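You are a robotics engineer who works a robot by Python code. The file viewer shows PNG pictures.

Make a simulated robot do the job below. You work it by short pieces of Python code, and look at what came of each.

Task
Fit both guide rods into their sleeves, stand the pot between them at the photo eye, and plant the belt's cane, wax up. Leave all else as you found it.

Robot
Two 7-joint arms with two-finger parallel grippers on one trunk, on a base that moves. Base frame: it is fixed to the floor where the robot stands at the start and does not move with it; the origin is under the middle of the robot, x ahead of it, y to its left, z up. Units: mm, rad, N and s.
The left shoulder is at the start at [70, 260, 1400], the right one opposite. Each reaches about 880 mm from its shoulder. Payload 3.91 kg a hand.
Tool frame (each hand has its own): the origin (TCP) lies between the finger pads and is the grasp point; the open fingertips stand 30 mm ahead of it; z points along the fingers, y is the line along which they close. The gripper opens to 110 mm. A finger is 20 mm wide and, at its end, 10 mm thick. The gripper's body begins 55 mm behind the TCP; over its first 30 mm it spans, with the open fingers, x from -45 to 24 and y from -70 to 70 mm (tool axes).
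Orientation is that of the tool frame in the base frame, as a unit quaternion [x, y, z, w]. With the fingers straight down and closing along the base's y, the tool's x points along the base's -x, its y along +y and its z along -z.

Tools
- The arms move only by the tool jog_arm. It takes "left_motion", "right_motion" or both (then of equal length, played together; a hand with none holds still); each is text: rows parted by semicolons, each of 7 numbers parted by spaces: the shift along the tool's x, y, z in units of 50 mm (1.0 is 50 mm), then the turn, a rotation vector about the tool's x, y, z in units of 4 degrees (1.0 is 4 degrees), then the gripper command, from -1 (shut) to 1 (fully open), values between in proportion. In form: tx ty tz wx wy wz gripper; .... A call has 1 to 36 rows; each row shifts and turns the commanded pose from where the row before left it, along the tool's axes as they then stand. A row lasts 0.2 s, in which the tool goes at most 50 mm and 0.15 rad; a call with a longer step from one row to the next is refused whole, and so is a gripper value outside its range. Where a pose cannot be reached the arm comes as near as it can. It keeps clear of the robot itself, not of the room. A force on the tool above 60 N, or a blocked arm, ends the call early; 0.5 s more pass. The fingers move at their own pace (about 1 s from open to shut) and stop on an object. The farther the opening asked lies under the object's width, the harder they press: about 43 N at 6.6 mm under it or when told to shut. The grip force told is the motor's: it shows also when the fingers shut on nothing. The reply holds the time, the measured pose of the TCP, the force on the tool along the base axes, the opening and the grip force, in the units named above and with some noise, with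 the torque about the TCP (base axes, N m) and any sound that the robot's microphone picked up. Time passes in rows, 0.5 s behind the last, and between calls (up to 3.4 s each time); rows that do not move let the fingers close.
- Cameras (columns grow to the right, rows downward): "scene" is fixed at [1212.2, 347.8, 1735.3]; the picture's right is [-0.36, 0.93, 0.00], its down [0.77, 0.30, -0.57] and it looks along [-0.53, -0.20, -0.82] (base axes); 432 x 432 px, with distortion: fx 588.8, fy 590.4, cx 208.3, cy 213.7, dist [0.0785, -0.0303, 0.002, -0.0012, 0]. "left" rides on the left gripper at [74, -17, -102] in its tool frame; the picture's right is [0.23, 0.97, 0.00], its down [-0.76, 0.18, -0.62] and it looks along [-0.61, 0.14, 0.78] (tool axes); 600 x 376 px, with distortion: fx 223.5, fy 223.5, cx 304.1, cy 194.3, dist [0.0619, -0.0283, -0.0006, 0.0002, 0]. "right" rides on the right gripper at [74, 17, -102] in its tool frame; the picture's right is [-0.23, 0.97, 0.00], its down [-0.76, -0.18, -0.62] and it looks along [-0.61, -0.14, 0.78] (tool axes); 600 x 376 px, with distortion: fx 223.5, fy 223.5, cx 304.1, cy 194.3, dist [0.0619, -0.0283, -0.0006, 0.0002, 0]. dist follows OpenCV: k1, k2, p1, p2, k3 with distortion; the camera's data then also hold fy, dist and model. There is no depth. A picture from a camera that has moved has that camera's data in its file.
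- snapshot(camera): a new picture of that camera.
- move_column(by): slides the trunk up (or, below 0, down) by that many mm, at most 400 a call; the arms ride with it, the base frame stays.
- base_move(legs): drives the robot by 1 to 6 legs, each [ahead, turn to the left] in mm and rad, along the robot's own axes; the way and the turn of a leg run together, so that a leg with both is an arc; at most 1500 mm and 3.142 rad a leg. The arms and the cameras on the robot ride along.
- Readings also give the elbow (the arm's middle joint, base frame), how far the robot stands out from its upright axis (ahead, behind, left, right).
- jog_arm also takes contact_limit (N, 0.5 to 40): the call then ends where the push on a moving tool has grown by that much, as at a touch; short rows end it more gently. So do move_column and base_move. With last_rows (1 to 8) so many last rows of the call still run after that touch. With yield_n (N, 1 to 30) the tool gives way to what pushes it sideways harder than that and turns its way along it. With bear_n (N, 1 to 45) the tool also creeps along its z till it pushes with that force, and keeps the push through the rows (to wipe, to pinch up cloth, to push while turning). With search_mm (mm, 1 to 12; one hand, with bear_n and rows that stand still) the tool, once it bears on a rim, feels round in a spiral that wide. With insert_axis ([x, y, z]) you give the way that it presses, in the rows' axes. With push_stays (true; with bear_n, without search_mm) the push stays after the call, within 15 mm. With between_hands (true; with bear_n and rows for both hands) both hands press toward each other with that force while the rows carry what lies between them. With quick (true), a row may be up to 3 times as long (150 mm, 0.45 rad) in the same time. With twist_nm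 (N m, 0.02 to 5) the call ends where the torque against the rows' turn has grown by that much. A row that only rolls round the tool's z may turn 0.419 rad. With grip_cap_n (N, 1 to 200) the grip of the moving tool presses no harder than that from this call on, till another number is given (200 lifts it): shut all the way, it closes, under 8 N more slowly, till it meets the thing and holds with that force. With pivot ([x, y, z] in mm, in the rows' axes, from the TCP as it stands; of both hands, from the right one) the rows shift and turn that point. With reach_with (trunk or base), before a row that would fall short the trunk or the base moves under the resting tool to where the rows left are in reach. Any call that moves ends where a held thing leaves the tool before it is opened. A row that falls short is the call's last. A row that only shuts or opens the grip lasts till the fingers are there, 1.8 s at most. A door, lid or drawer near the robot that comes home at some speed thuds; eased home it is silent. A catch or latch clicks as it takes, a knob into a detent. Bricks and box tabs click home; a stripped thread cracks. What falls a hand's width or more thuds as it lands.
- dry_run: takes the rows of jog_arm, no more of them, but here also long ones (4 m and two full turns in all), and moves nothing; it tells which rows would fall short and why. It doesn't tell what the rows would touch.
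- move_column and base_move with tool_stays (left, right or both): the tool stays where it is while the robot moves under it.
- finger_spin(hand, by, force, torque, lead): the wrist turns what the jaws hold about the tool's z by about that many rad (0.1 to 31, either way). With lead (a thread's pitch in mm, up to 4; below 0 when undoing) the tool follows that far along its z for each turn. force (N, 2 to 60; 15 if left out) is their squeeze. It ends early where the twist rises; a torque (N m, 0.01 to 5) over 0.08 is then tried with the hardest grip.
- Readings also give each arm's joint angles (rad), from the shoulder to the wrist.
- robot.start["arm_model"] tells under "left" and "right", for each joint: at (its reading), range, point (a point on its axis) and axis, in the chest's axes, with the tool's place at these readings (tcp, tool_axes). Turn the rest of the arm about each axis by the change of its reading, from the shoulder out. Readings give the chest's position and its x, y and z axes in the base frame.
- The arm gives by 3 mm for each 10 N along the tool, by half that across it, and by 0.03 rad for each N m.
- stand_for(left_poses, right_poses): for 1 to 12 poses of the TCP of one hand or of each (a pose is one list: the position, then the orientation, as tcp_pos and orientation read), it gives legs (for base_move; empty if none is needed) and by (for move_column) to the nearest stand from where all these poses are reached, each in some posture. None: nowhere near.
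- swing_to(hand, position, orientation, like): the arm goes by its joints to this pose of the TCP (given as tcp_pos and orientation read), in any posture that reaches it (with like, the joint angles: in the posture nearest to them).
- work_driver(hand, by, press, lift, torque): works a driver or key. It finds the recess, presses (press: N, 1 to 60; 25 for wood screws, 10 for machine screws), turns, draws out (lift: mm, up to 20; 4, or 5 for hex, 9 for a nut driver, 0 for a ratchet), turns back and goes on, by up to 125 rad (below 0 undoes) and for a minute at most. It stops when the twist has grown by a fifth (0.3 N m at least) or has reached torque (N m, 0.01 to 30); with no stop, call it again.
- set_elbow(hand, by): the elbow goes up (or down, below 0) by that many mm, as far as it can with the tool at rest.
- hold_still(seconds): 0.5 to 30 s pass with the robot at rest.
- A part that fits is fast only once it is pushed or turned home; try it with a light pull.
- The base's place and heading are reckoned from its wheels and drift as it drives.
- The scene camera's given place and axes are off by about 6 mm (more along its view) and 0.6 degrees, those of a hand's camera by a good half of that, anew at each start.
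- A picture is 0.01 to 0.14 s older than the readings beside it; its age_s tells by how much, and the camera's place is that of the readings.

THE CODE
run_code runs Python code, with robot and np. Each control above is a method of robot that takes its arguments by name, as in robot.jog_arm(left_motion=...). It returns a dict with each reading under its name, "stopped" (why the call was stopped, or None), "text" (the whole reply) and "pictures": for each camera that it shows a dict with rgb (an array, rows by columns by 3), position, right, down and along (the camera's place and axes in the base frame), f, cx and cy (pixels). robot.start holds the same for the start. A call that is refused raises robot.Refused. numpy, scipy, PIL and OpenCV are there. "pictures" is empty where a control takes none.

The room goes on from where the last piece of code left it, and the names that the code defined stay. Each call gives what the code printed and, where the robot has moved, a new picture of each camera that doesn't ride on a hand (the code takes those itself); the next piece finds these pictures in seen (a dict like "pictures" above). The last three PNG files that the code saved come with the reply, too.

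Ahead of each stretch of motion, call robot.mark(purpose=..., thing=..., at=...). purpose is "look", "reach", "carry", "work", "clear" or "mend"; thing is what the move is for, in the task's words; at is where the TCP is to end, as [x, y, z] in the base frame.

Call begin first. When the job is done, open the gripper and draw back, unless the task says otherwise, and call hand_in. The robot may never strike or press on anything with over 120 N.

Request:
begin()

```text
The code runs in /workdir/runs/start0.
t: 0.0
left_tcp_pos: [476.8, 288.2, 863.3]
left_orientation: [0.001, 1.0, 0.0, 0.0]
left_force: [-0.7, -0.5, 0.8]
left_ft_torque: [-0.03, -0.01, 0.0]
left_finger_gap: 110.1
left_grasp_force: 0.0
left_joint angles: [0.178, 0.012, 0.066, 1.559, 0.003, -1.737, -0.072]
left_elbow: [166.4, 265.8, 1031.8]
right_tcp_pos: [470.2, -182.1, 864.1]
right_orientation: [0.0, 1.0, 0.0, 0.0]
right_force: [0.0, -0.6, 0.5]
right_ft_torque: [0.02, 0.03, -0.03]
right_finger_gap: 110.0
right_grasp_force: 0.0
right_joint angles: [0.173, -0.031, -0.19, 1.56, 0.01, -1.737, 0.183]
right_elbow: [165.2, -237.7, 1033.4]
trunk travel left (down, up): [-910.0, 30.0]
robot x, y, heading: [-0.8, 3.3, -0.002]
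stands out: [522.0, 284.0, 358.0, 323.0]
chest position: [0.5, -0.3, 1398.9]
chest axes: [[1.0, 0.0, -0.0001], [0.0, 1.0, 0.0], [0.0001, 0.0, 1.0]]
at 0 s; pictures: scene
```

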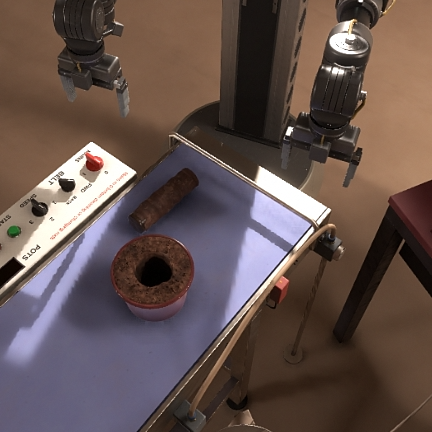

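```python
from PIL import Image
import cv2, json
print(robot.start.keys())
P={}
for c in ['scene','left','right']:
    r=robot.snapshot(camera=c)
    p=r['pictures'][c]; P[c]=p
    print(c,{k:v for k,v in p.items() if k!='rgb'})
    im=Image.fromarray(p['rgb']); im=im.resize((im.width*(3 if c=='scene' else 2),im.height*(3 if c=='scene' else 2)),Image.LANCZOS); im.save(f'{c}.png')
print(robot.start['arm_model'])
```

```text
dict_keys(['stopped', 'text', 't', 'left_tcp_pos', 'left_orientation', 'left_force', 'left_ft_torque', 'left_finger_gap', 'left_grasp_force', 'left_joint angles', 'left_elbow', 'right_tcp_pos', 'right_orientation', 'right_force', 'right_ft_torque', 'right_finger_gap', 'right_grasp_force', 'right_joint angles', 'right_elbow', 'trunk travel left (down, up)', 'robot x, y, heading', 'stands out', 'chest position', 'chest axes', 'pictures', 'arm_model'])
scene {'position': array([1212.2,  347.8, 1735.3]), 'right': array([-0.359 ,  0.9333,  0.    ]), 'down': array([ 0.7688,  0.2958, -0.567 ]), 'along': array([-0.5292, -0.2036, -0.8237]), 'f': 588.8, 'cx': 208.3, 'cy': 213.7, 'fy': 590.4, 'dist': array([ 0.0785, -0.0303,  0.002 , -0.0012,  0.    ]), 'model': 'radial', 'age_s': 0.107}
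left {'position': array([404.5, 271.5, 966. ]), 'right': array([-0.2274,  0.9738, -0.0017]), 'down': array([0.7624, 0.1791, 0.6218]), 'along': array([ 0.6059,  0.1402, -0.7831]), 'f': 223.5, 'cx': 304.1, 'cy': 194.3, 'fy': 223.5, 'dist': array([ 0.0619, -0.0283, -0.0006,  0.0002,  0.    ]), 'model': 'radial', 'age_s': 0.116}
right {'position': array([ 396.2, -163.7,  966.2]), 'right': array([2.273e-01, 9.738e-01, 2.000e-04]), 'down': array([ 0.7622, -0.1781,  0.6223]), 'along': array([ 0.6061, -0.1413, -0.7827]), 'f': 223.5, 'cx': 304.1, 'cy': 194.3, 'fy': 223.5, 'dist': array([ 0.0619, -0.0283, -0.0006,  0.0002,  0.    ]), 'model': 'radial', 'age_s': 0.114}
{'left': {'at': [0.17733, 0.01257, 0.06597, 1.55806, 0.00367, -1.73573, -0.07086], 'range': [[-1.15192, 2.96706], [-0.40143, 2.56563], [-2.56563, 2.56563], [0.03491, 2.51327], [-1.46608, 1.46608], [-2.00713, 2.00713], [-3.00197, 3.00197]], 'point': [[69.8, 187.7, 0.1], [69.8, 260.1, 0.1], [89.9, 261.5, -111.6], [167.1, 266.9, -366.9], [400.5, 282.6, -359.3], [476.8, 288.0, -346.5], [476.8, 288.0, -401.5]], 'axis': [[0.0, -1.0, 0.0], [0.9843, 0.0, 0.1765], [-0.1765, -0.0125, 0.9842], [0.0671, -0.9977, -0.0007], [-0.164, -0.0117, 0.9864], [0.0707, -0.9975, -0.0001], [-0.0002, -0.0001, 1.0]], 'slides': [False, False, False, False, False, False, False], 'tcp': [476.9, 288.0, -536.5], 'tool_axes': [[-1.0, 0.0001, -0.0002], [0.0001, 1.0, 0.0001], [0.0002, 0.0001, -1.0]]}, 'right': {'at': [0.17366, -0.03211, -0.19076, 1.5598, 0.0103, -1.73625, 0.18326], 'range': [[-1.15192, 2.96706], [-0.40143, 2.56563], [-2.56563, 2.56563], [0.03491, 2.51327], [-1.46608, 1.46608], [-2.00713, 2.00713], [-3.00197, 3.00197]], 'point': [[69.8, -187.8, 0.1], [69.8, -260.2, 0.1], [89.4, -256.6, -111.7], [165.1, -242.2, -367.0], [394.8, -197.2, -359.3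], [470.0, -183.3, -346.5], [470.0, -183.3, -401.5]], 'axis': [[0.0, -1.0, 0.0], [-0.9849, 0.0, -0.1729], [0.1728, 0.0321, -0.9844], [0.1922, -0.9814, 0.0017], [0.1621, 0.03, -0.9863], [0.1822, -0.9833, 0.0], [0.0002, 0.0, -1.0]], 'slides': [False, False, False, False, False, False, False], 'tcp': [470.0, -183.2, -536.5], 'tool_axes': [[-1.0, 0.0, -0.0002], [0.0, 1.0, 0.0], [0.0002, 0.0, -1.0]]}}
at 0 s; pictures: scene.png, left.png, right.png
```

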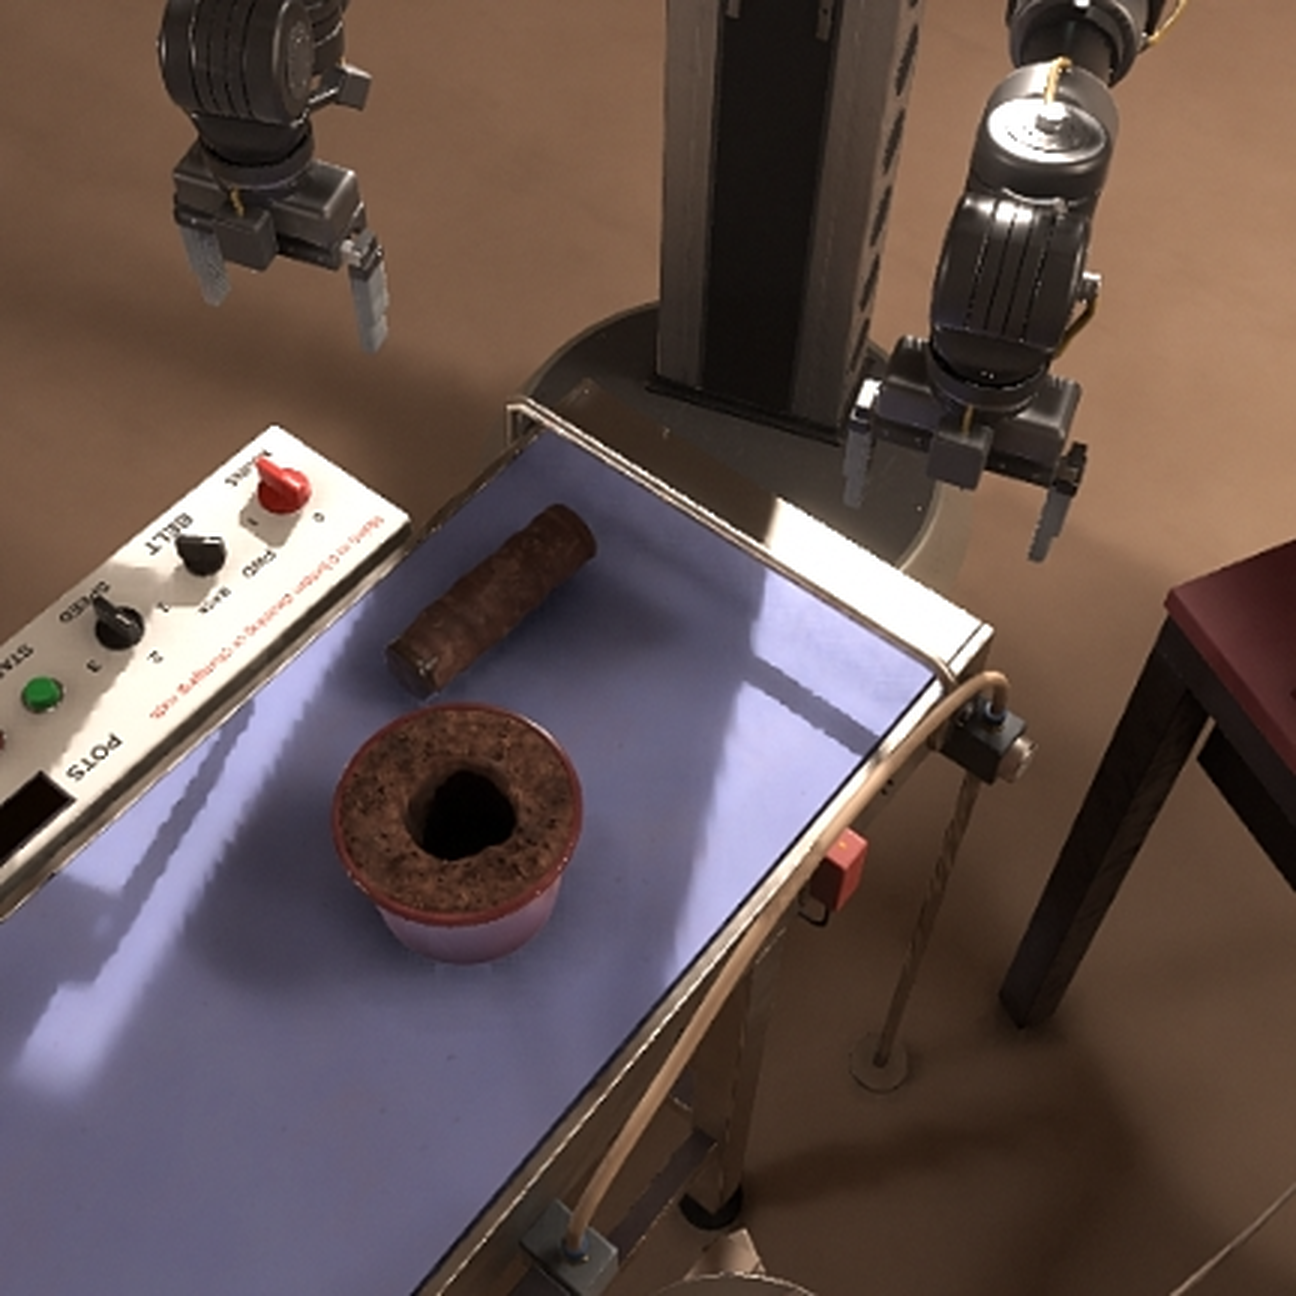

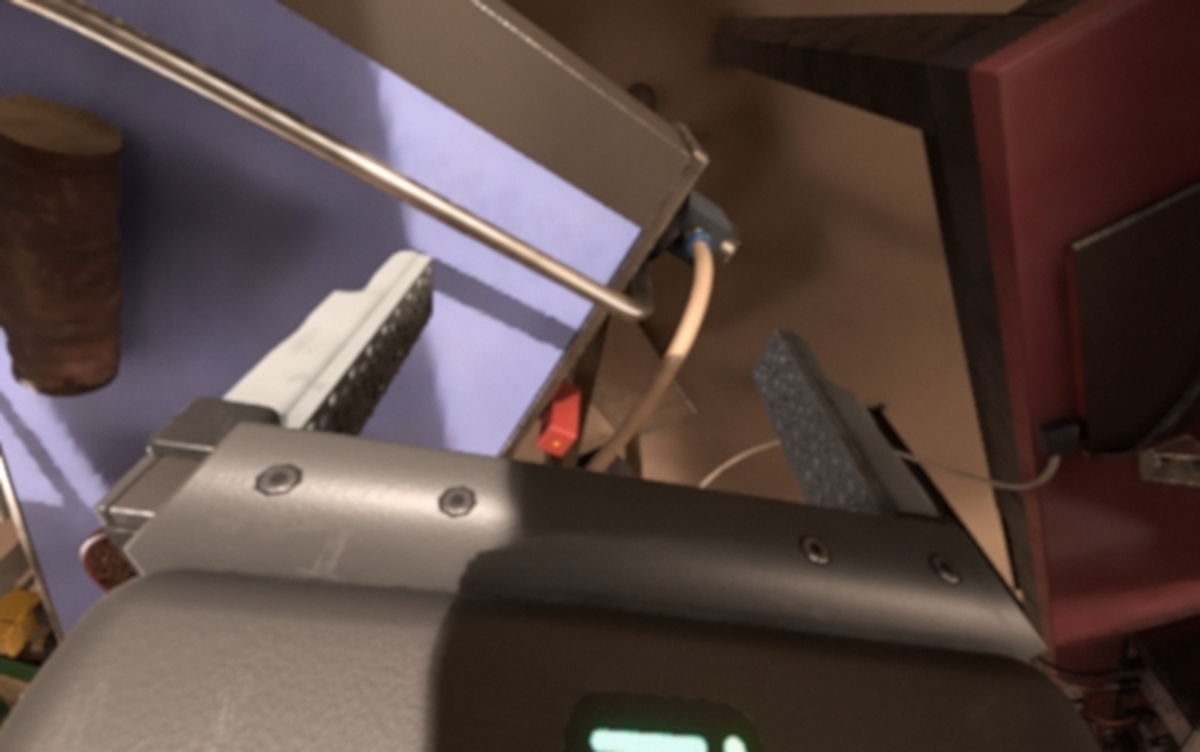

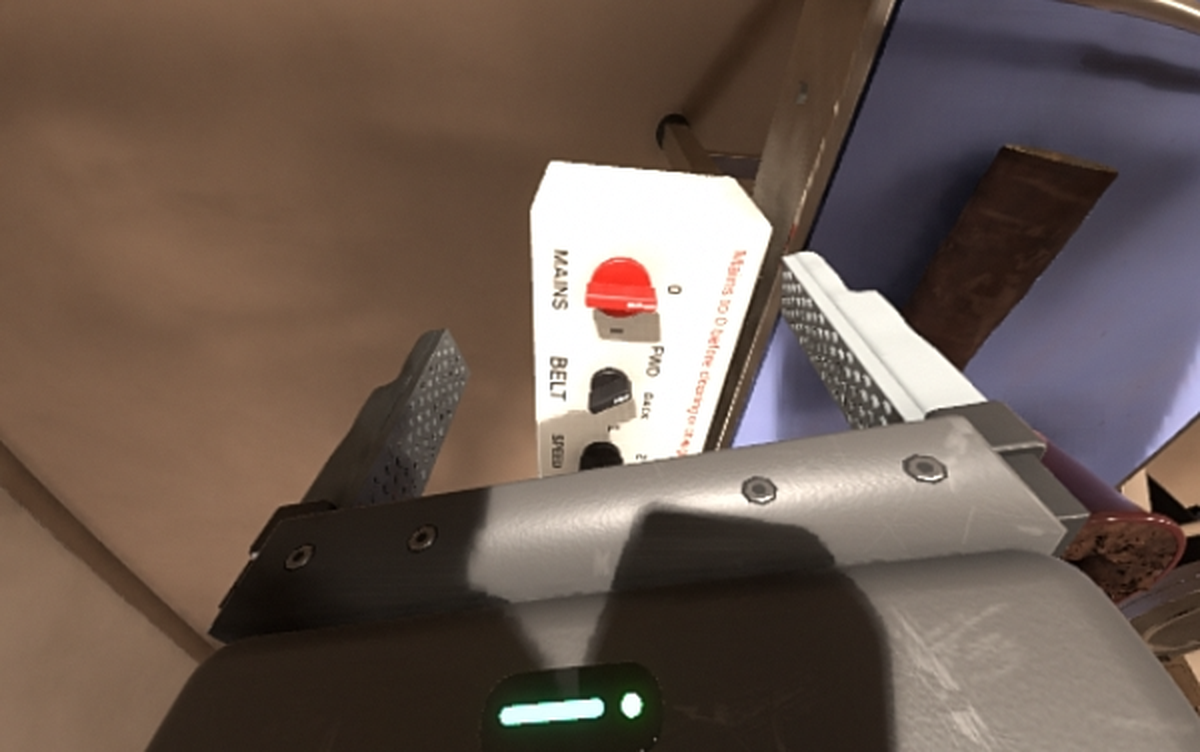

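```python
from scipy.spatial.transform import Rotation as Rot
def snap(c,n=4):
    ims=[];
    for i in range(n):
        p=robot.snapshot(camera=c)['pictures'][c]; ims.append(p['rgb'].astype(float))
    p=dict(p); p['rgb']=np.clip(np.mean(ims,0),0,255).astype(np.uint8); return p
def K(p): return np.array([[p['f'],0,p['cx']],[0,p.get('fy',p['f']),p['cy']],[0,0,1.]])
def Rc(p): return np.array([p['right'],p['down'],p['along']],float)
def ray(p,u,v):
    x=cv2.undistortPointsIter(np.array([[[u,v]]],float),K(p),np.array(p['dist'],float),None,None,(3,100,1e-9))[0,0]
    d=Rc(p).T@np.array([x[0],x[1],1.]); return d/np.linalg.norm(d)
def onz(p,u,v,z):
    d=ray(p,u,v); o=np.array(p['position']); return o+d*(z-o[2])/d[2]
def proj(p,X):
    X=np.atleast_2d(np.array(X,float)); Xc=(X-p['position'])@Rc(p).T
    return cv2.projectPoints(Xc,np.zeros(3),np.zeros(3),K(p),np.array(p['dist'],float))[0][:,0]
def tri(obs):
    A=np.zeros((3,3));b=np.zeros(3)
    for p,u,v in obs:
        d=ray(p,u,v);M=np.eye(3)-np.outer(d,d);A+=M;b+=M@p['position']
    X=np.linalg.solve(A,b)
    res=[round(float(np.linalg.norm(np.cross(X-p['position'],ray(p,u,v)))),1) for p,u,v in obs]
    return X.round(1),res
def crop(p,box,s,name,gamma=1.0,grid=True):
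    x0,y0,x1,y1=box
    a=p['rgb'][y0:y1,x0:x1].astype(float)/255
    a=(a**gamma*255).astype(np.uint8)
    a=cv2.resize(a,None,fx=s,fy=s,interpolation=cv2.INTER_CUBIC)
    if grid:
        st=10 if s>=6 else (20 if s>=3 else 50)
        for x in range((x0//st+1)*st,x1,st):
            X=int((x-x0+.5)*s); cv2.line(a,(X,0),(X,8),(255,255,0),1); cv2.putText(a,str(x),(X-12,20),0,0.38,(255,255,0),1)
        for y in range((y0//st+1)*st,y1,st):
            Y=int((y-y0+.5)*s); cv2.line(a,(0,Y),(8,Y),(255,255,0),1); cv2.putText(a,str(y),(10,Y+4),0,0.38,(255,255,0),1)
    Image.fromarray(a).save(name); return a
S0=snap('scene',6);L0=snap('left',6);R0=snap('right',6)
crop(S0,(230,170,432,400),5,'a.png',0.7)
crop(S0,(100,280,320,432),5,'b.png',0.7)
crop(S0,(0,110,230,330),5,'c.png',0.8)
```

```text
at 0 s; pictures: a.png, b.png, c.png
```

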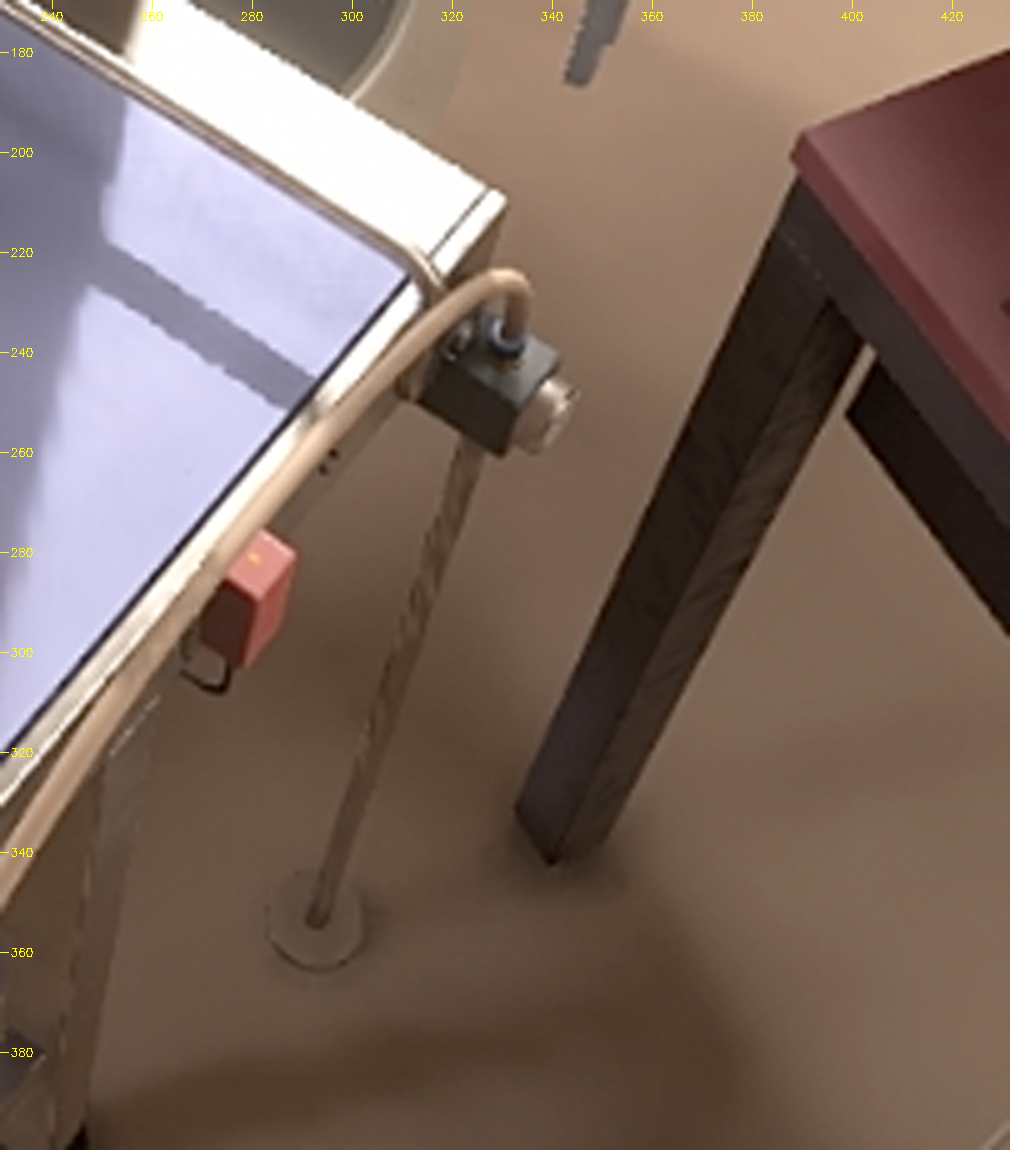

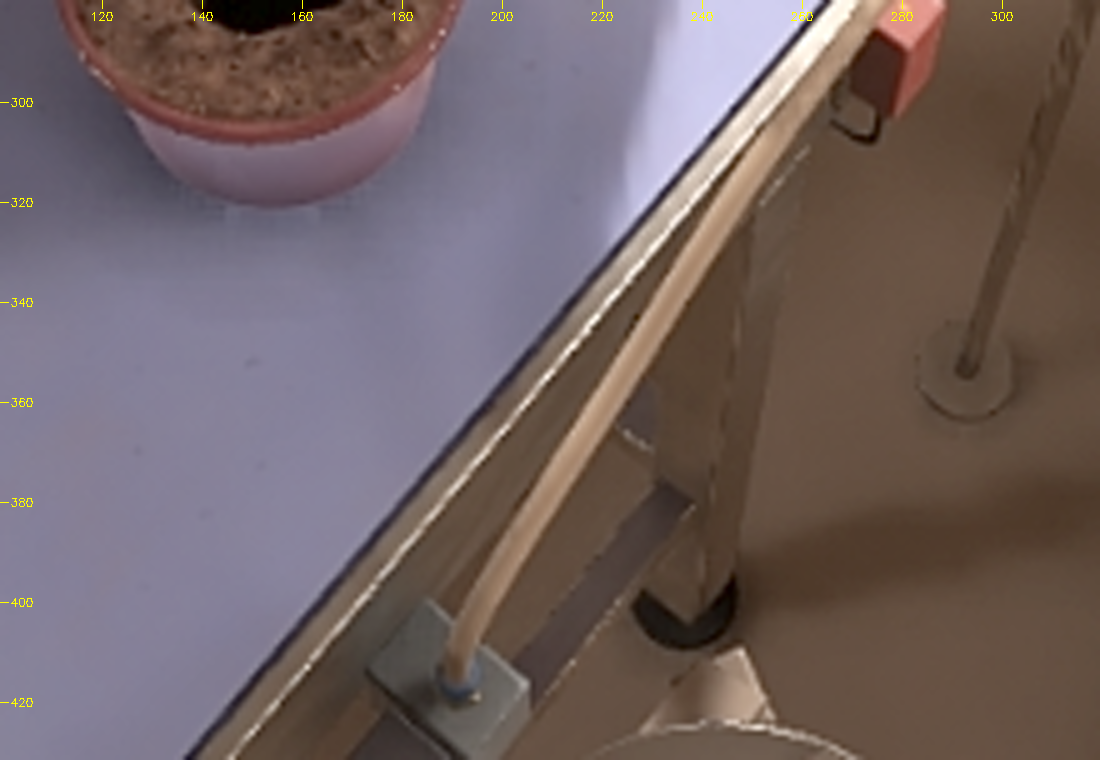

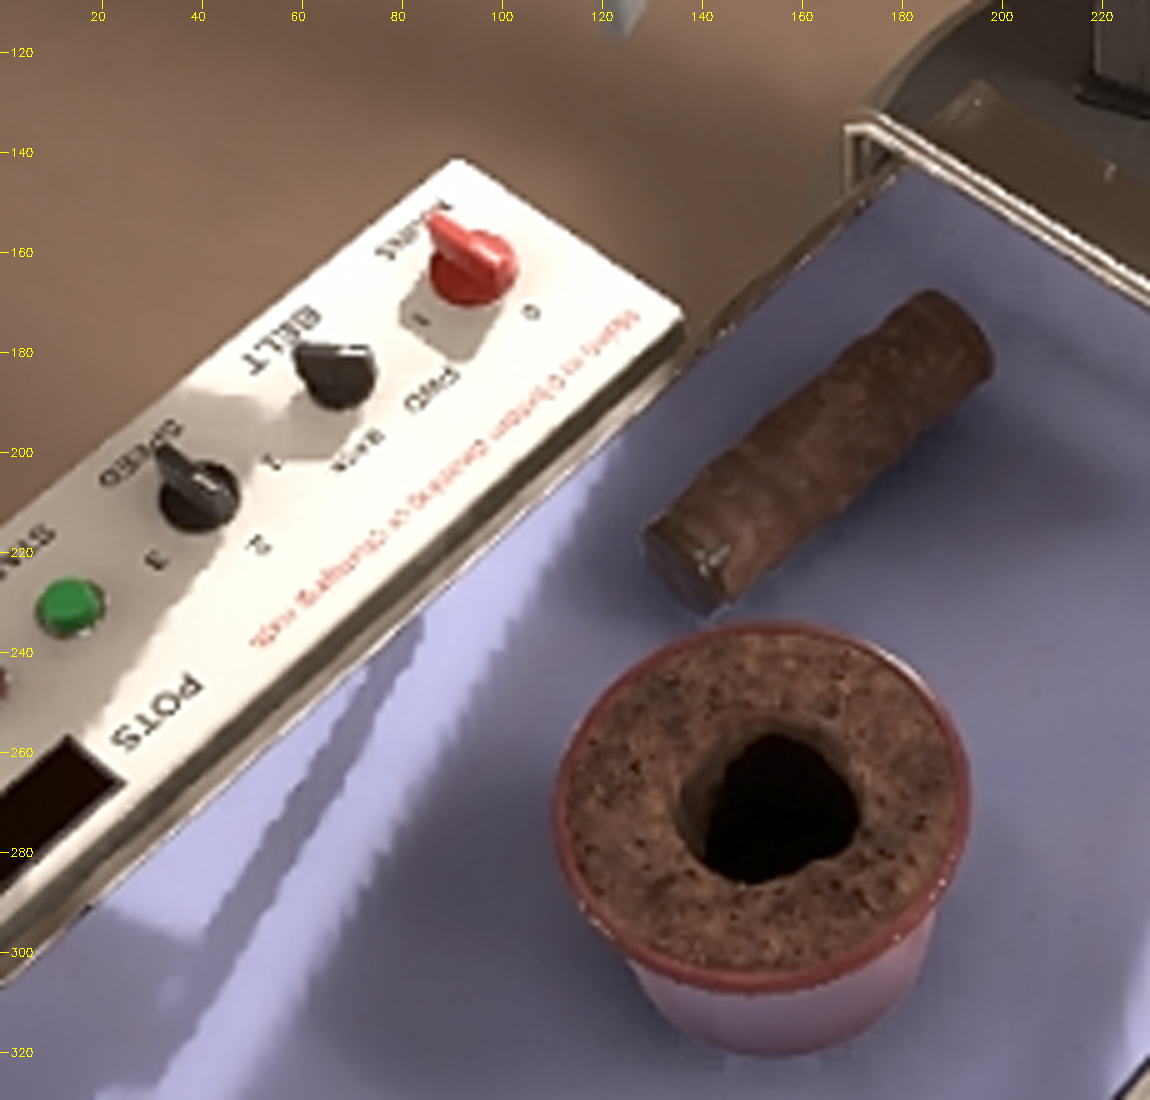

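```python
crop(L0,(0,0,400,300),3,'a.png',0.7)
crop(L0,(300,0,600,376),3,'b.png',0.55)
crop(R0,(240,0,600,376),3,'c.png',0.8)
```

```text
at 0 s; pictures: a.png, b.png, c.png
```

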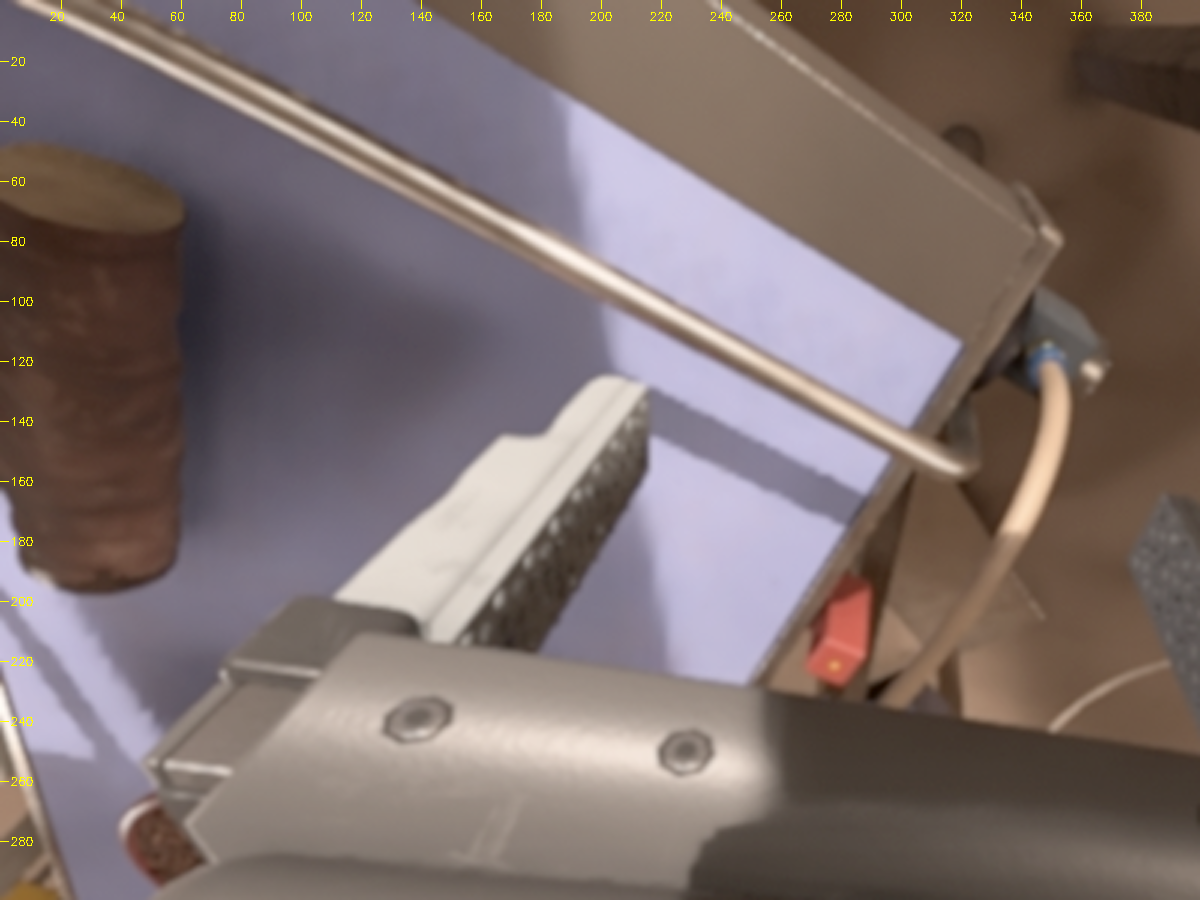

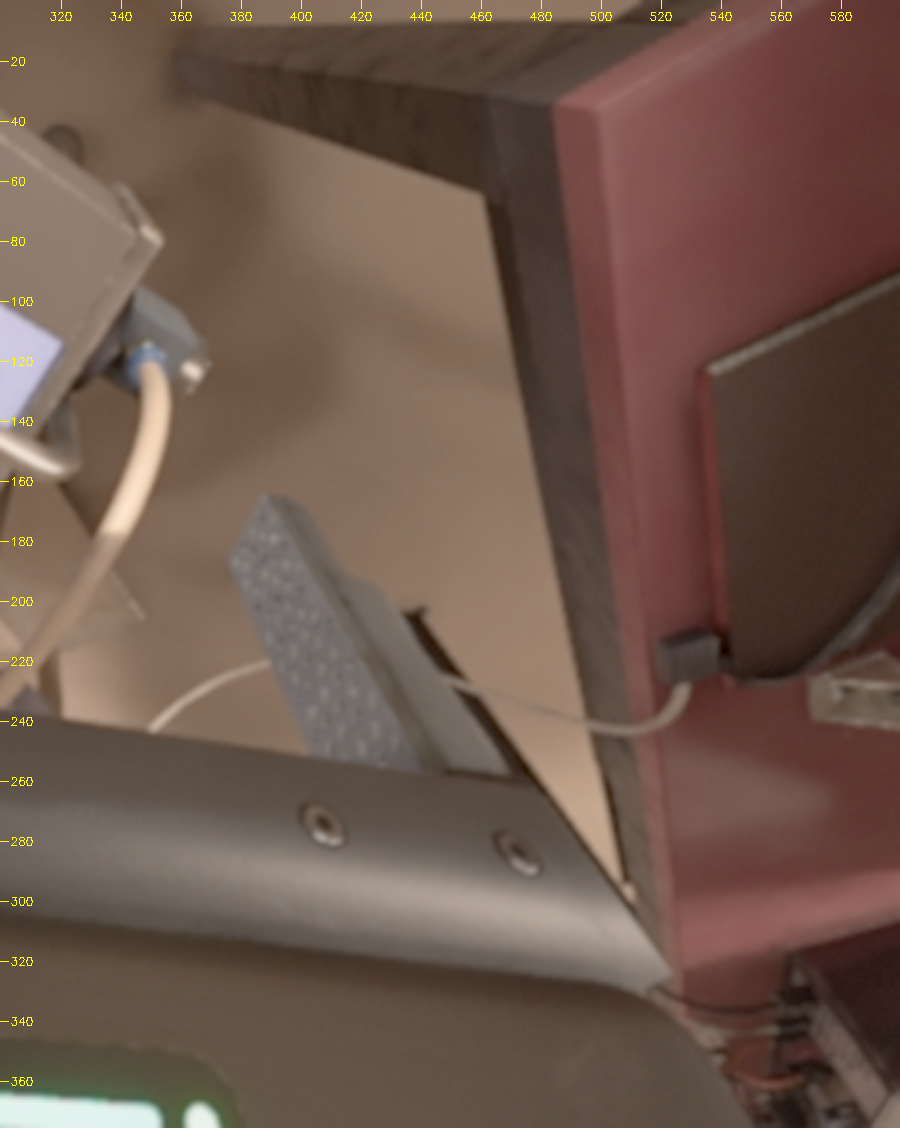

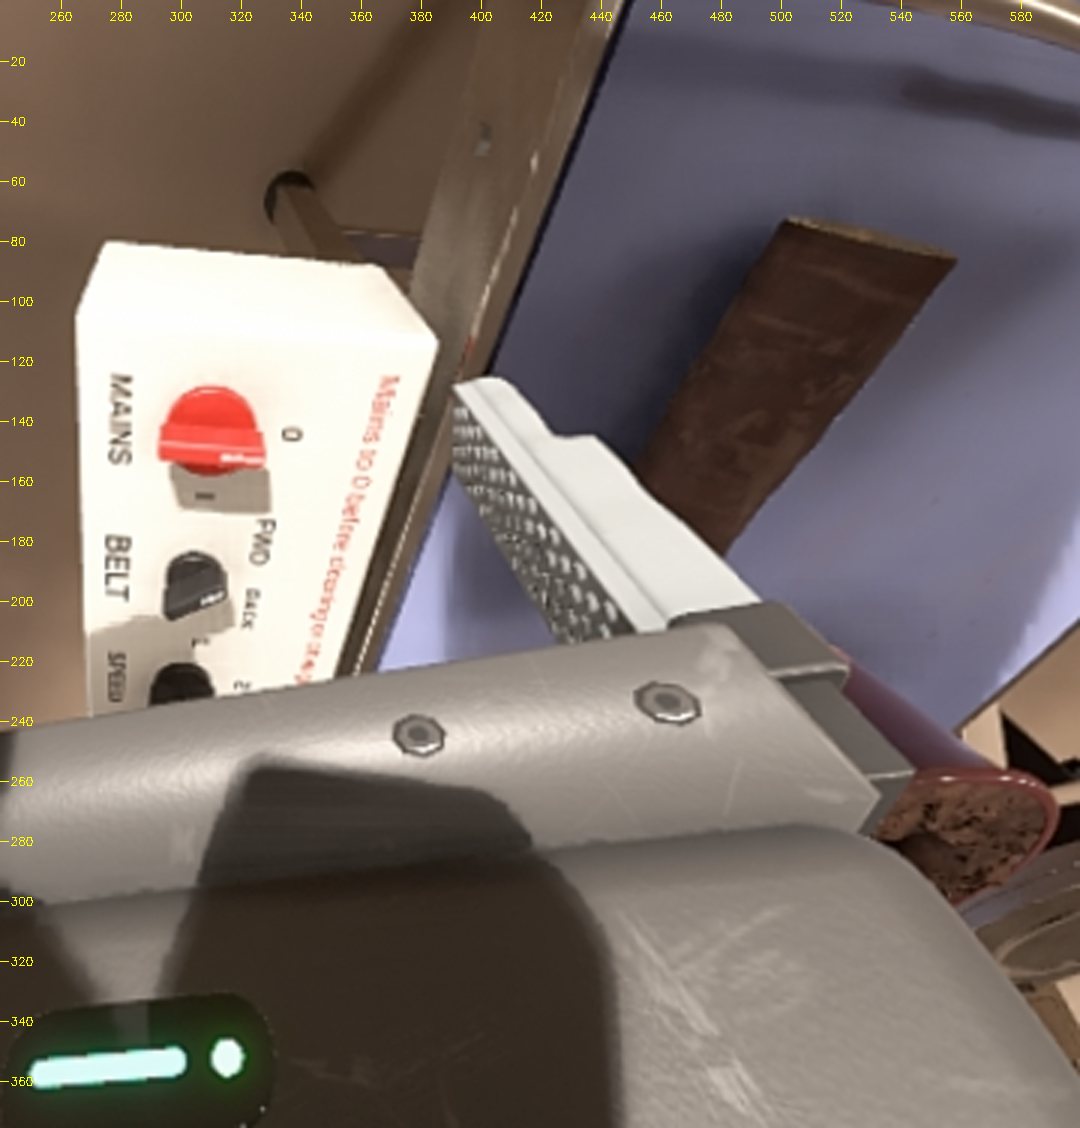

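```python
print('panel corner',tri([(S0,136,171.5),(R0,385,113.5)]))
print('panel corner2',tri([(S0,91,141),(R0,265,104)]))
print('0',tri([(S0,106,172),(R0,337,144.5)]))
print('led',tri([(S0,280.5,281),(L0,277.5,221.3)]))
print('frame corner',tri([(S0,330,209),(L0,352,79)]))
print('blue',tri([(S0,331,238),(L0,348,119)]))
print('bar bend',tri([(S0,313,221),(L0,322,156)]))
print('table corner',tri([(S0,390,196),(L0,498,36)]))
print('table foot',onz(S0,340,342,0),onz(S0,293,354,0),onz(S0,237,402,0))
print('cane end',tri([(S0,190,178),(L0,26,62),(R0,529,79)]))
```

```text
panel corner (array([503.5, -95.7, 708.6]), [1.3, 1.3])
panel corner2 (array([ 462.1, -225.7,  711.7]), [3.2, 3.2])
0 (array([ 528.9, -154.9,  709.2]), [2.9, 2.9])
led (array([656.7, 285.8, 719.9]), [1.7, 1.7])
frame corner (array([445.4, 331.4, 704.8]), [0.6, 0.6])
blue (array([495. , 350.9, 674.1]), [0.1, 0.1])
bar bend (array([517.3, 312.1, 748.1]), [5.3, 5.3])
table corner (array([382.6, 439.6, 723.7]), [1.1, 1.1])
table foot [398.98329592 471.51654577   0.        ] [488.84229545 347.2351851    0.        ] [686.68371378 235.42842975   0.        ]
cane end (array([494.4,  30.4, 729.4]), [2.0, 2.4, 1.1])
at 0 s; pictures: none, as the robot has not moved
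```

```python
def ortho(p,z,xr,yr,s,name,gamma=0.8):
    xs=np.arange(xr[1],xr[0],-1/s); ys=np.arange(yr[1],yr[0],-1/s)
    X,Y=np.meshgrid(xs,ys,indexing='ij'); W=np.stack([X,Y,np.full_like(X,z)],-1).reshape(-1,3)
    Xc=(W-p['position'])@Rc(p).T
    x=Xc[:,0]/Xc[:,2];y=Xc[:,1]/Xc[:,2];r2=x*x+y*y;k=p['dist']
    f=1+k[0]*r2+k[1]*r2*r2
    u=(x*f+2*k[2]*x*y+k[3]*(r2+2*x*x))*p['f']+p['cx'];v=(y*f+k[2]*(r2+2*y*y)+2*k[3]*x*y)*p['fy']+p['cy']
    bad=(Xc[:,2]<=0)|(r2>3.2);u[bad]=-10
    a=cv2.remap(p['rgb'],u.reshape(X.shape).astype('f4'),v.reshape(X.shape).astype('f4'),cv2.INTER_CUBIC)
    a=((a/255.)**gamma*255).astype(np.uint8)
    st=100 if s<2 else (50 if s<4 else 20)
    for xx in range((xr[0]//st+1)*st,xr[1],st):
        r=int((xr[1]-xx)*s);cv2.line(a,(0,r),(10,r),(255,255,0));cv2.putText(a,f'x{xx}',(12,r+4),0,0.4,(255,255,0))
        for yy in range((yr[0]//st+1)*st,yr[1],st):
            cv2.drawMarker(a,(int((yr[1]-yy)*s),r),(255,255,0),0,5)
    for yy in range((yr[0]//st+1)*st,yr[1],st):
        c=int((yr[1]-yy)*s);cv2.line(a,(c,0),(c,10),(255,255,0));cv2.putText(a,f'y{yy}',(c-15,22),0,0.4,(255,255,0))
    Image.fromarray(a).save(name);return a
ortho(S0,705,(300,1050),(-350,550),1.3,'a.png');
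crop(L0,(0,220,120,376),7,'b.png',0.6);
crop(R0,(490,190,600,376),6,'c.png',0.6);
```

```text
at 0 s; pictures: a.png, b.png, c.png
```

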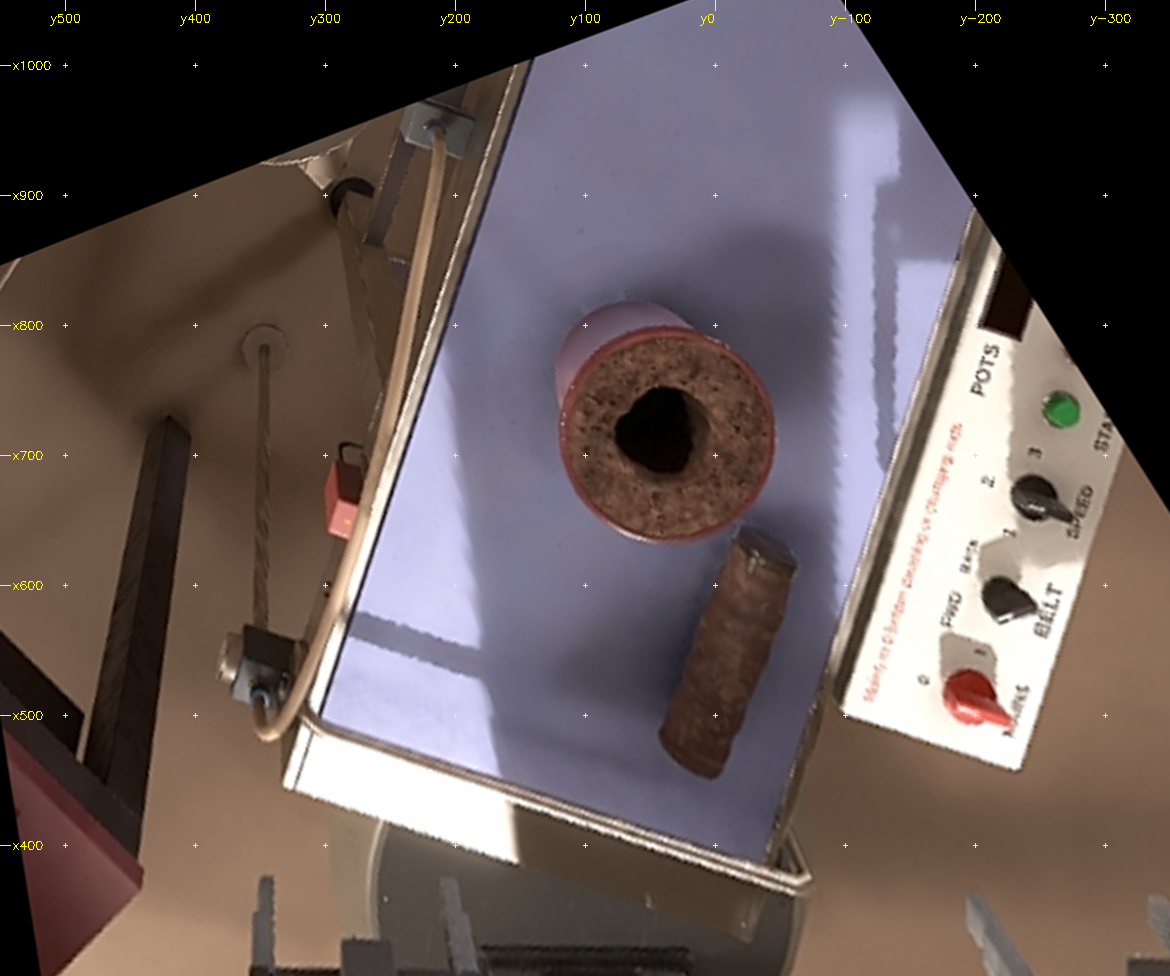

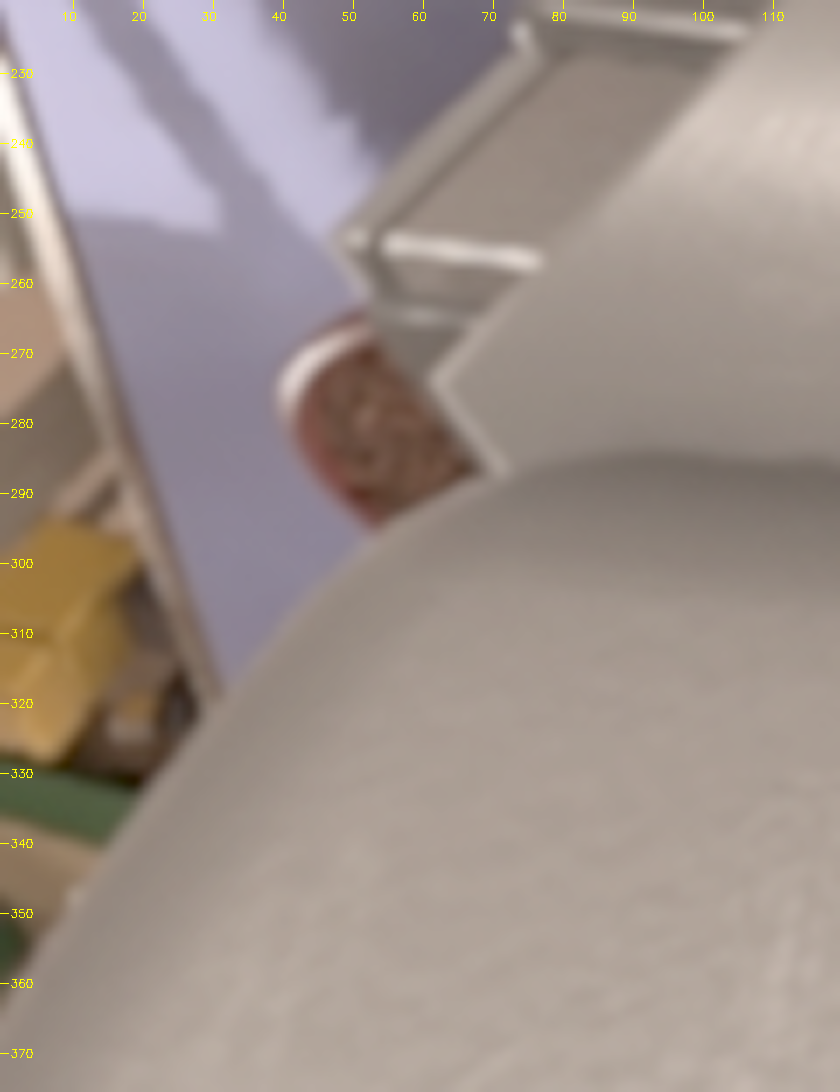

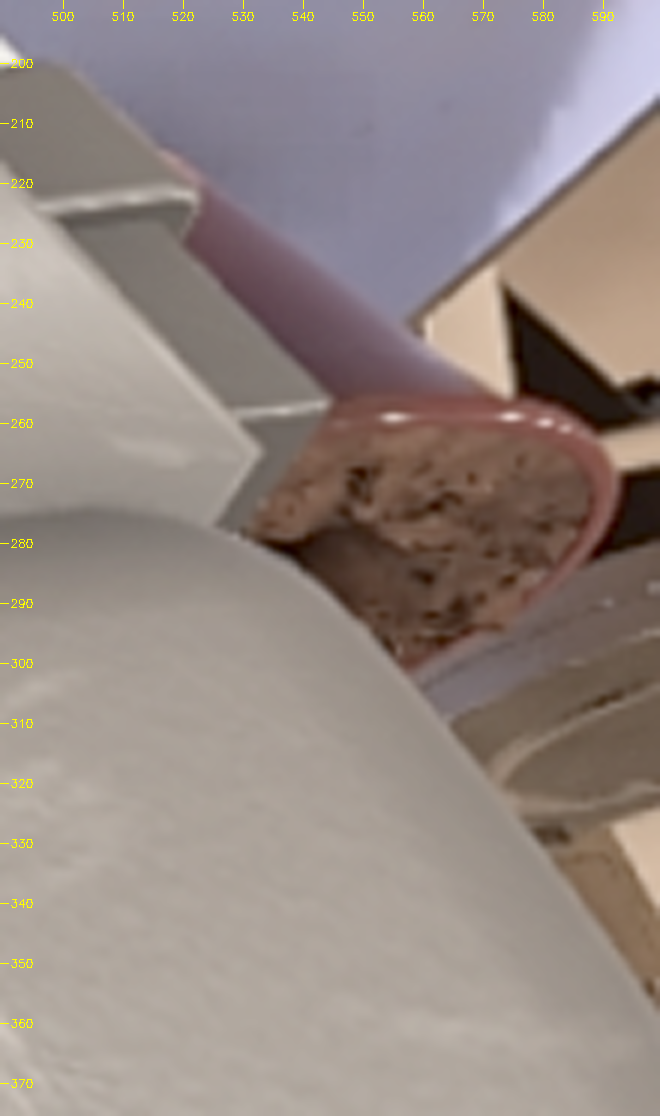

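```python
from scipy.spatial.transform import Slerp
def snap(c,n=4):
    ps=[robot.snapshot(camera=c)['pictures'][c] for i in range(n)]
    p=dict(ps[-1]); p['rgb']=np.clip(np.mean([q['rgb'].astype(float) for q in ps],0),0,255).astype(np.uint8)
    for k in ['position','right','down','along']: p[k]=np.mean([q[k] for q in ps],0)
    return p
def state(n=5):
    rs=[robot.snapshot(camera='scene') for i in range(n)]
    o={}
    for h in ['left','right']:
        o[h]=(np.mean([r[h+'_tcp_pos'] for r in rs],0),Rot.from_quat([r[h+'_orientation'] for r in rs]).mean())
        o[h+'_f']=np.mean([r[h+'_force'] for r in rs],0); o[h+'_t']=np.mean([r[h+'_ft_torque'] for r in rs],0); o[h+'_gap']=np.mean([r[h+'_finger_gap'] for r in rs])
    return o
DOWN=Rot.from_quat([0,1,0,0])
def ori(yaw=0,pitch=0,roll=0):
    # yaw about base z; pitch>0 tilts the fingers forward; roll about tool z (deg)
    return Rot.from_euler('z',yaw,degrees=True)*Rot.from_euler('y',-pitch,degrees=True)*DOWN*Rot.from_euler('z',roll,degrees=True)
def g_of(mm): return float(np.clip(mm/55-1,-1,1))
def path(p0,R0,wps,n=None,vmax=40,wmax=0.125,smooth=True,g0=1):
    # wps: list of (pos,Rot,grip); returns list of poses
    Ps=[np.array(p0,float)]+[np.array(w[0],float) for w in wps]; Rs=[R0]+[w[1] for w in wps]; Gs=[g0]+[w[2] for w in wps]
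    d=[max(np.linalg.norm(Ps[i+1]-Ps[i])/vmax,(Rs[i].inv()*Rs[i+1]).magnitude()/wmax,1e-3) for i in range(len(wps))]
    s=np.concatenate([[0],np.cumsum(d)])
    if n is None: n=int(np.ceil(s[-1]))+(2 if smooth else 0)
    w=np.ones(n)
    if smooth and n>=4: w[0]=w[-1]=1/3; w[1]=w[-2]=2/3
    ss=np.clip(np.cumsum(w)/w.sum()*s[-1],0,s[-1])
    sl=Slerp(s,Rot.concatenate(Rs))
    return [(np.array([np.interp(t,s,[p[k] for p in Ps]) for k in range(3)]),sl(t),float(np.interp(t,s,Gs))) for t in ss]
def rows(p0,R0,poses):
    out=[];p=np.array(p0,float);R=R0
    for q,Q,g in poses:
        t=R.inv().apply(q-p)/50; w=np.degrees((R.inv()*Q).as_rotvec())/4
        out.append(' '.join(f'{x:.4f}' for x in [*t,*w,g])); p=q;R=Q
    return ';'.join(out)
G={'left':1.,'right':1.}
def show(r,hs=('left','right')):
    print('t',r.get('t'),'stopped:',r['stopped'])
    for h in hs:
        print(' ',h,r[h+'_tcp_pos'],r[h+'_orientation'],'F',r[h+'_force'],'T',r[h+'_ft_torque'],'gap',r[h+'_finger_gap'],'gf',r[h+'_grasp_force'],'elbow',r[h+'_elbow'],'q',r[h+'_joint angles'])
    known=set(robot.start.keys())
    ex={k:v for k,v in r.items() if k not in known}
    if ex: print('  extra',ex)
    print('  trunk',r['trunk travel left (down, up)'],'base',r['robot x, y, heading'])
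def plan(left=None,right=None,**kw):
    st=state();W={h:w for h,w in (('left',left),('right',right)) if w}
    n=kw.pop('n',None) or max(len(path(*st[h],W[h],g0=G[h],**kw)) for h in W)
    return {h+'_motion':rows(*st[h],path(*st[h],W[h],n=n,g0=G[h],**kw)) for h in W},W
def go(left=None,right=None,opts={},**kw):
    a,W=plan(left,right,**kw)
    r=robot.jog_arm(**a,**opts)
    for h in W: G[h]=W[h][-1][2]
    show(r,list(W)); return r
def dry(left=None,right=None,**kw):
    a,W=plan(left,right,**kw); r=robot.dry_run(**a); print(r['text']); return r
w=[([560,230,1060],ori(-15,35),1)]
dry(left=w)
```

```text
Traceback (most recent call last):
  File "code6", line 58, in <module>
    dry(left=w)
    ~~~^^^^^^^^
  File "code6", line 56, in dry
    a,W=plan(left,right,**kw); r=robot.dry_run(**a); print(r['text']); return r
        ~~~~^^^^^^^^^^^^^^^^^
  File "code6", line 47, in plan
    st=state();W={h:w for h,w in (('left',left),('right',right)) if w}
  File "code6", line 12, in state
    o[h]=(np.mean([r[h+'_tcp_pos'] for r in rs],0),Rot.from_quat([r[h+'_orientation'] for r in rs]).mean())
                   ~^^^^^^^^^^^^^^
KeyError: 'left_tcp_pos'
at 0 s; pictures: none, as the robot has not moved
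```

```python
r=robot.snapshot(camera='left'); print(r.keys(), r['text'])
print([a for a in dir(robot) if not a.startswith('_')])
LAST=robot.start
def state():
    r=LAST
    return {h:(np.array(r[h+'_tcp_pos'],float),Rot.from_quat(r[h+'_orientation'])) for h in ['left','right']}
def go(left=None,right=None,opts={},**kw):
    global LAST
    a,W=plan(left,right,**kw)
    r=robot.jog_arm(**a,**opts); LAST=r
    for h in W: G[h]=W[h][-1][2]
    show(r,list(W)); return r
dry(left=w)
print([robot.snapshot(camera='left')['pictures']['left']['position'] for i in range(3)])
```

```text
dict_keys(['stopped', 'text', 'taken', 'pictures']) taken
['Refused', 'start']
every row is in reach
[array([404.5, 271.5, 966. ]), array([404.5, 271.5, 966. ]), array([404.5, 271.5, 966. ])]
at 0 s; pictures: scene
```

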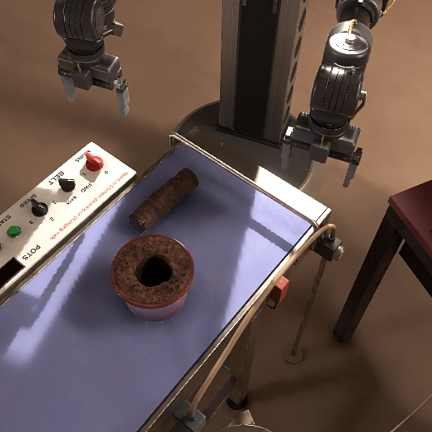

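```python
robot.mark(purpose='look',thing='guide rods and sleeves',at=[560,230,1060])
r=go(left=w); print(r['text'])
L1=snap('left')
def view(p,name,s=2,gamma=0.75,flip=True):
    a=((p['rgb']/255.)**gamma*255).astype(np.uint8); a=cv2.resize(a,None,fx=s,fy=s,interpolation=cv2.INTER_CUBIC)
    Image.fromarray(a[::-1,::-1] if flip else a).save(name)
view(L1,'a.png',2.4)
```

```text
t 2.6 stopped: None
  left [558.2, 230.4, 1059.8] [0.122, 0.946, -0.04, 0.299] F [0.2, -0.4, -0.1] T [0.03, -0.01, 0.0] gap 110.1 gf 0.1 elbow [196.5, 205.4, 1049.2] q [0.265, -0.155, 0.073, 2.009, 0.23, -1.684, -0.562]
  extra {"left joints allow a turn about the tool's z of": [0.175, -4.014]}
  trunk [-910.0, 30.0] base [-0.8, 3.3, -0.002]
t: 2.6
left_tcp_pos: [558.2, 230.4, 1059.8]
left_orientation: [0.122, 0.946, -0.04, 0.299]
left_force: [0.2, -0.4, -0.1]
left_ft_torque: [0.03, -0.01, 0.0]
left_finger_gap: 110.1
left_grasp_force: 0.1
left_joint angles: [0.265, -0.155, 0.073, 2.009, 0.23, -1.684, -0.562]
left_elbow: [196.5, 205.4, 1049.2]
right_tcp_pos: [470.3, -182.1, 864.0]
right_orientation: [0.0, 1.0, 0.0, 0.0]
right_force: [-0.6, -0.6, -0.5]
right_ft_torque: [0.0, 0.0, 0.02]
right_finger_gap: 110.0
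right_grasp_force: 0.1
right_joint angles: [0.175, -0.031, -0.19, 1.559, 0.01, -1.735, 0.183]
right_elbow: [164.2, -243.5, 1032.0]
left joints allow a turn about the tool's z of: [0.175, -4.014]
trunk travel left (down, up): [-910.0, 30.0]
robot x, y, heading: [-0.8, 3.3, -0.002]
stands out: [599.0, 284.0, 325.0, 323.0]
chest position: [0.4, -0.3, 1399.2]
chest axes: [[1.0, 0.0, -0.0001], [0.0, 1.0, 0.0], [0.0001, 0.0, 1.0]]
at 3 s; pictures: scene, a.png
```

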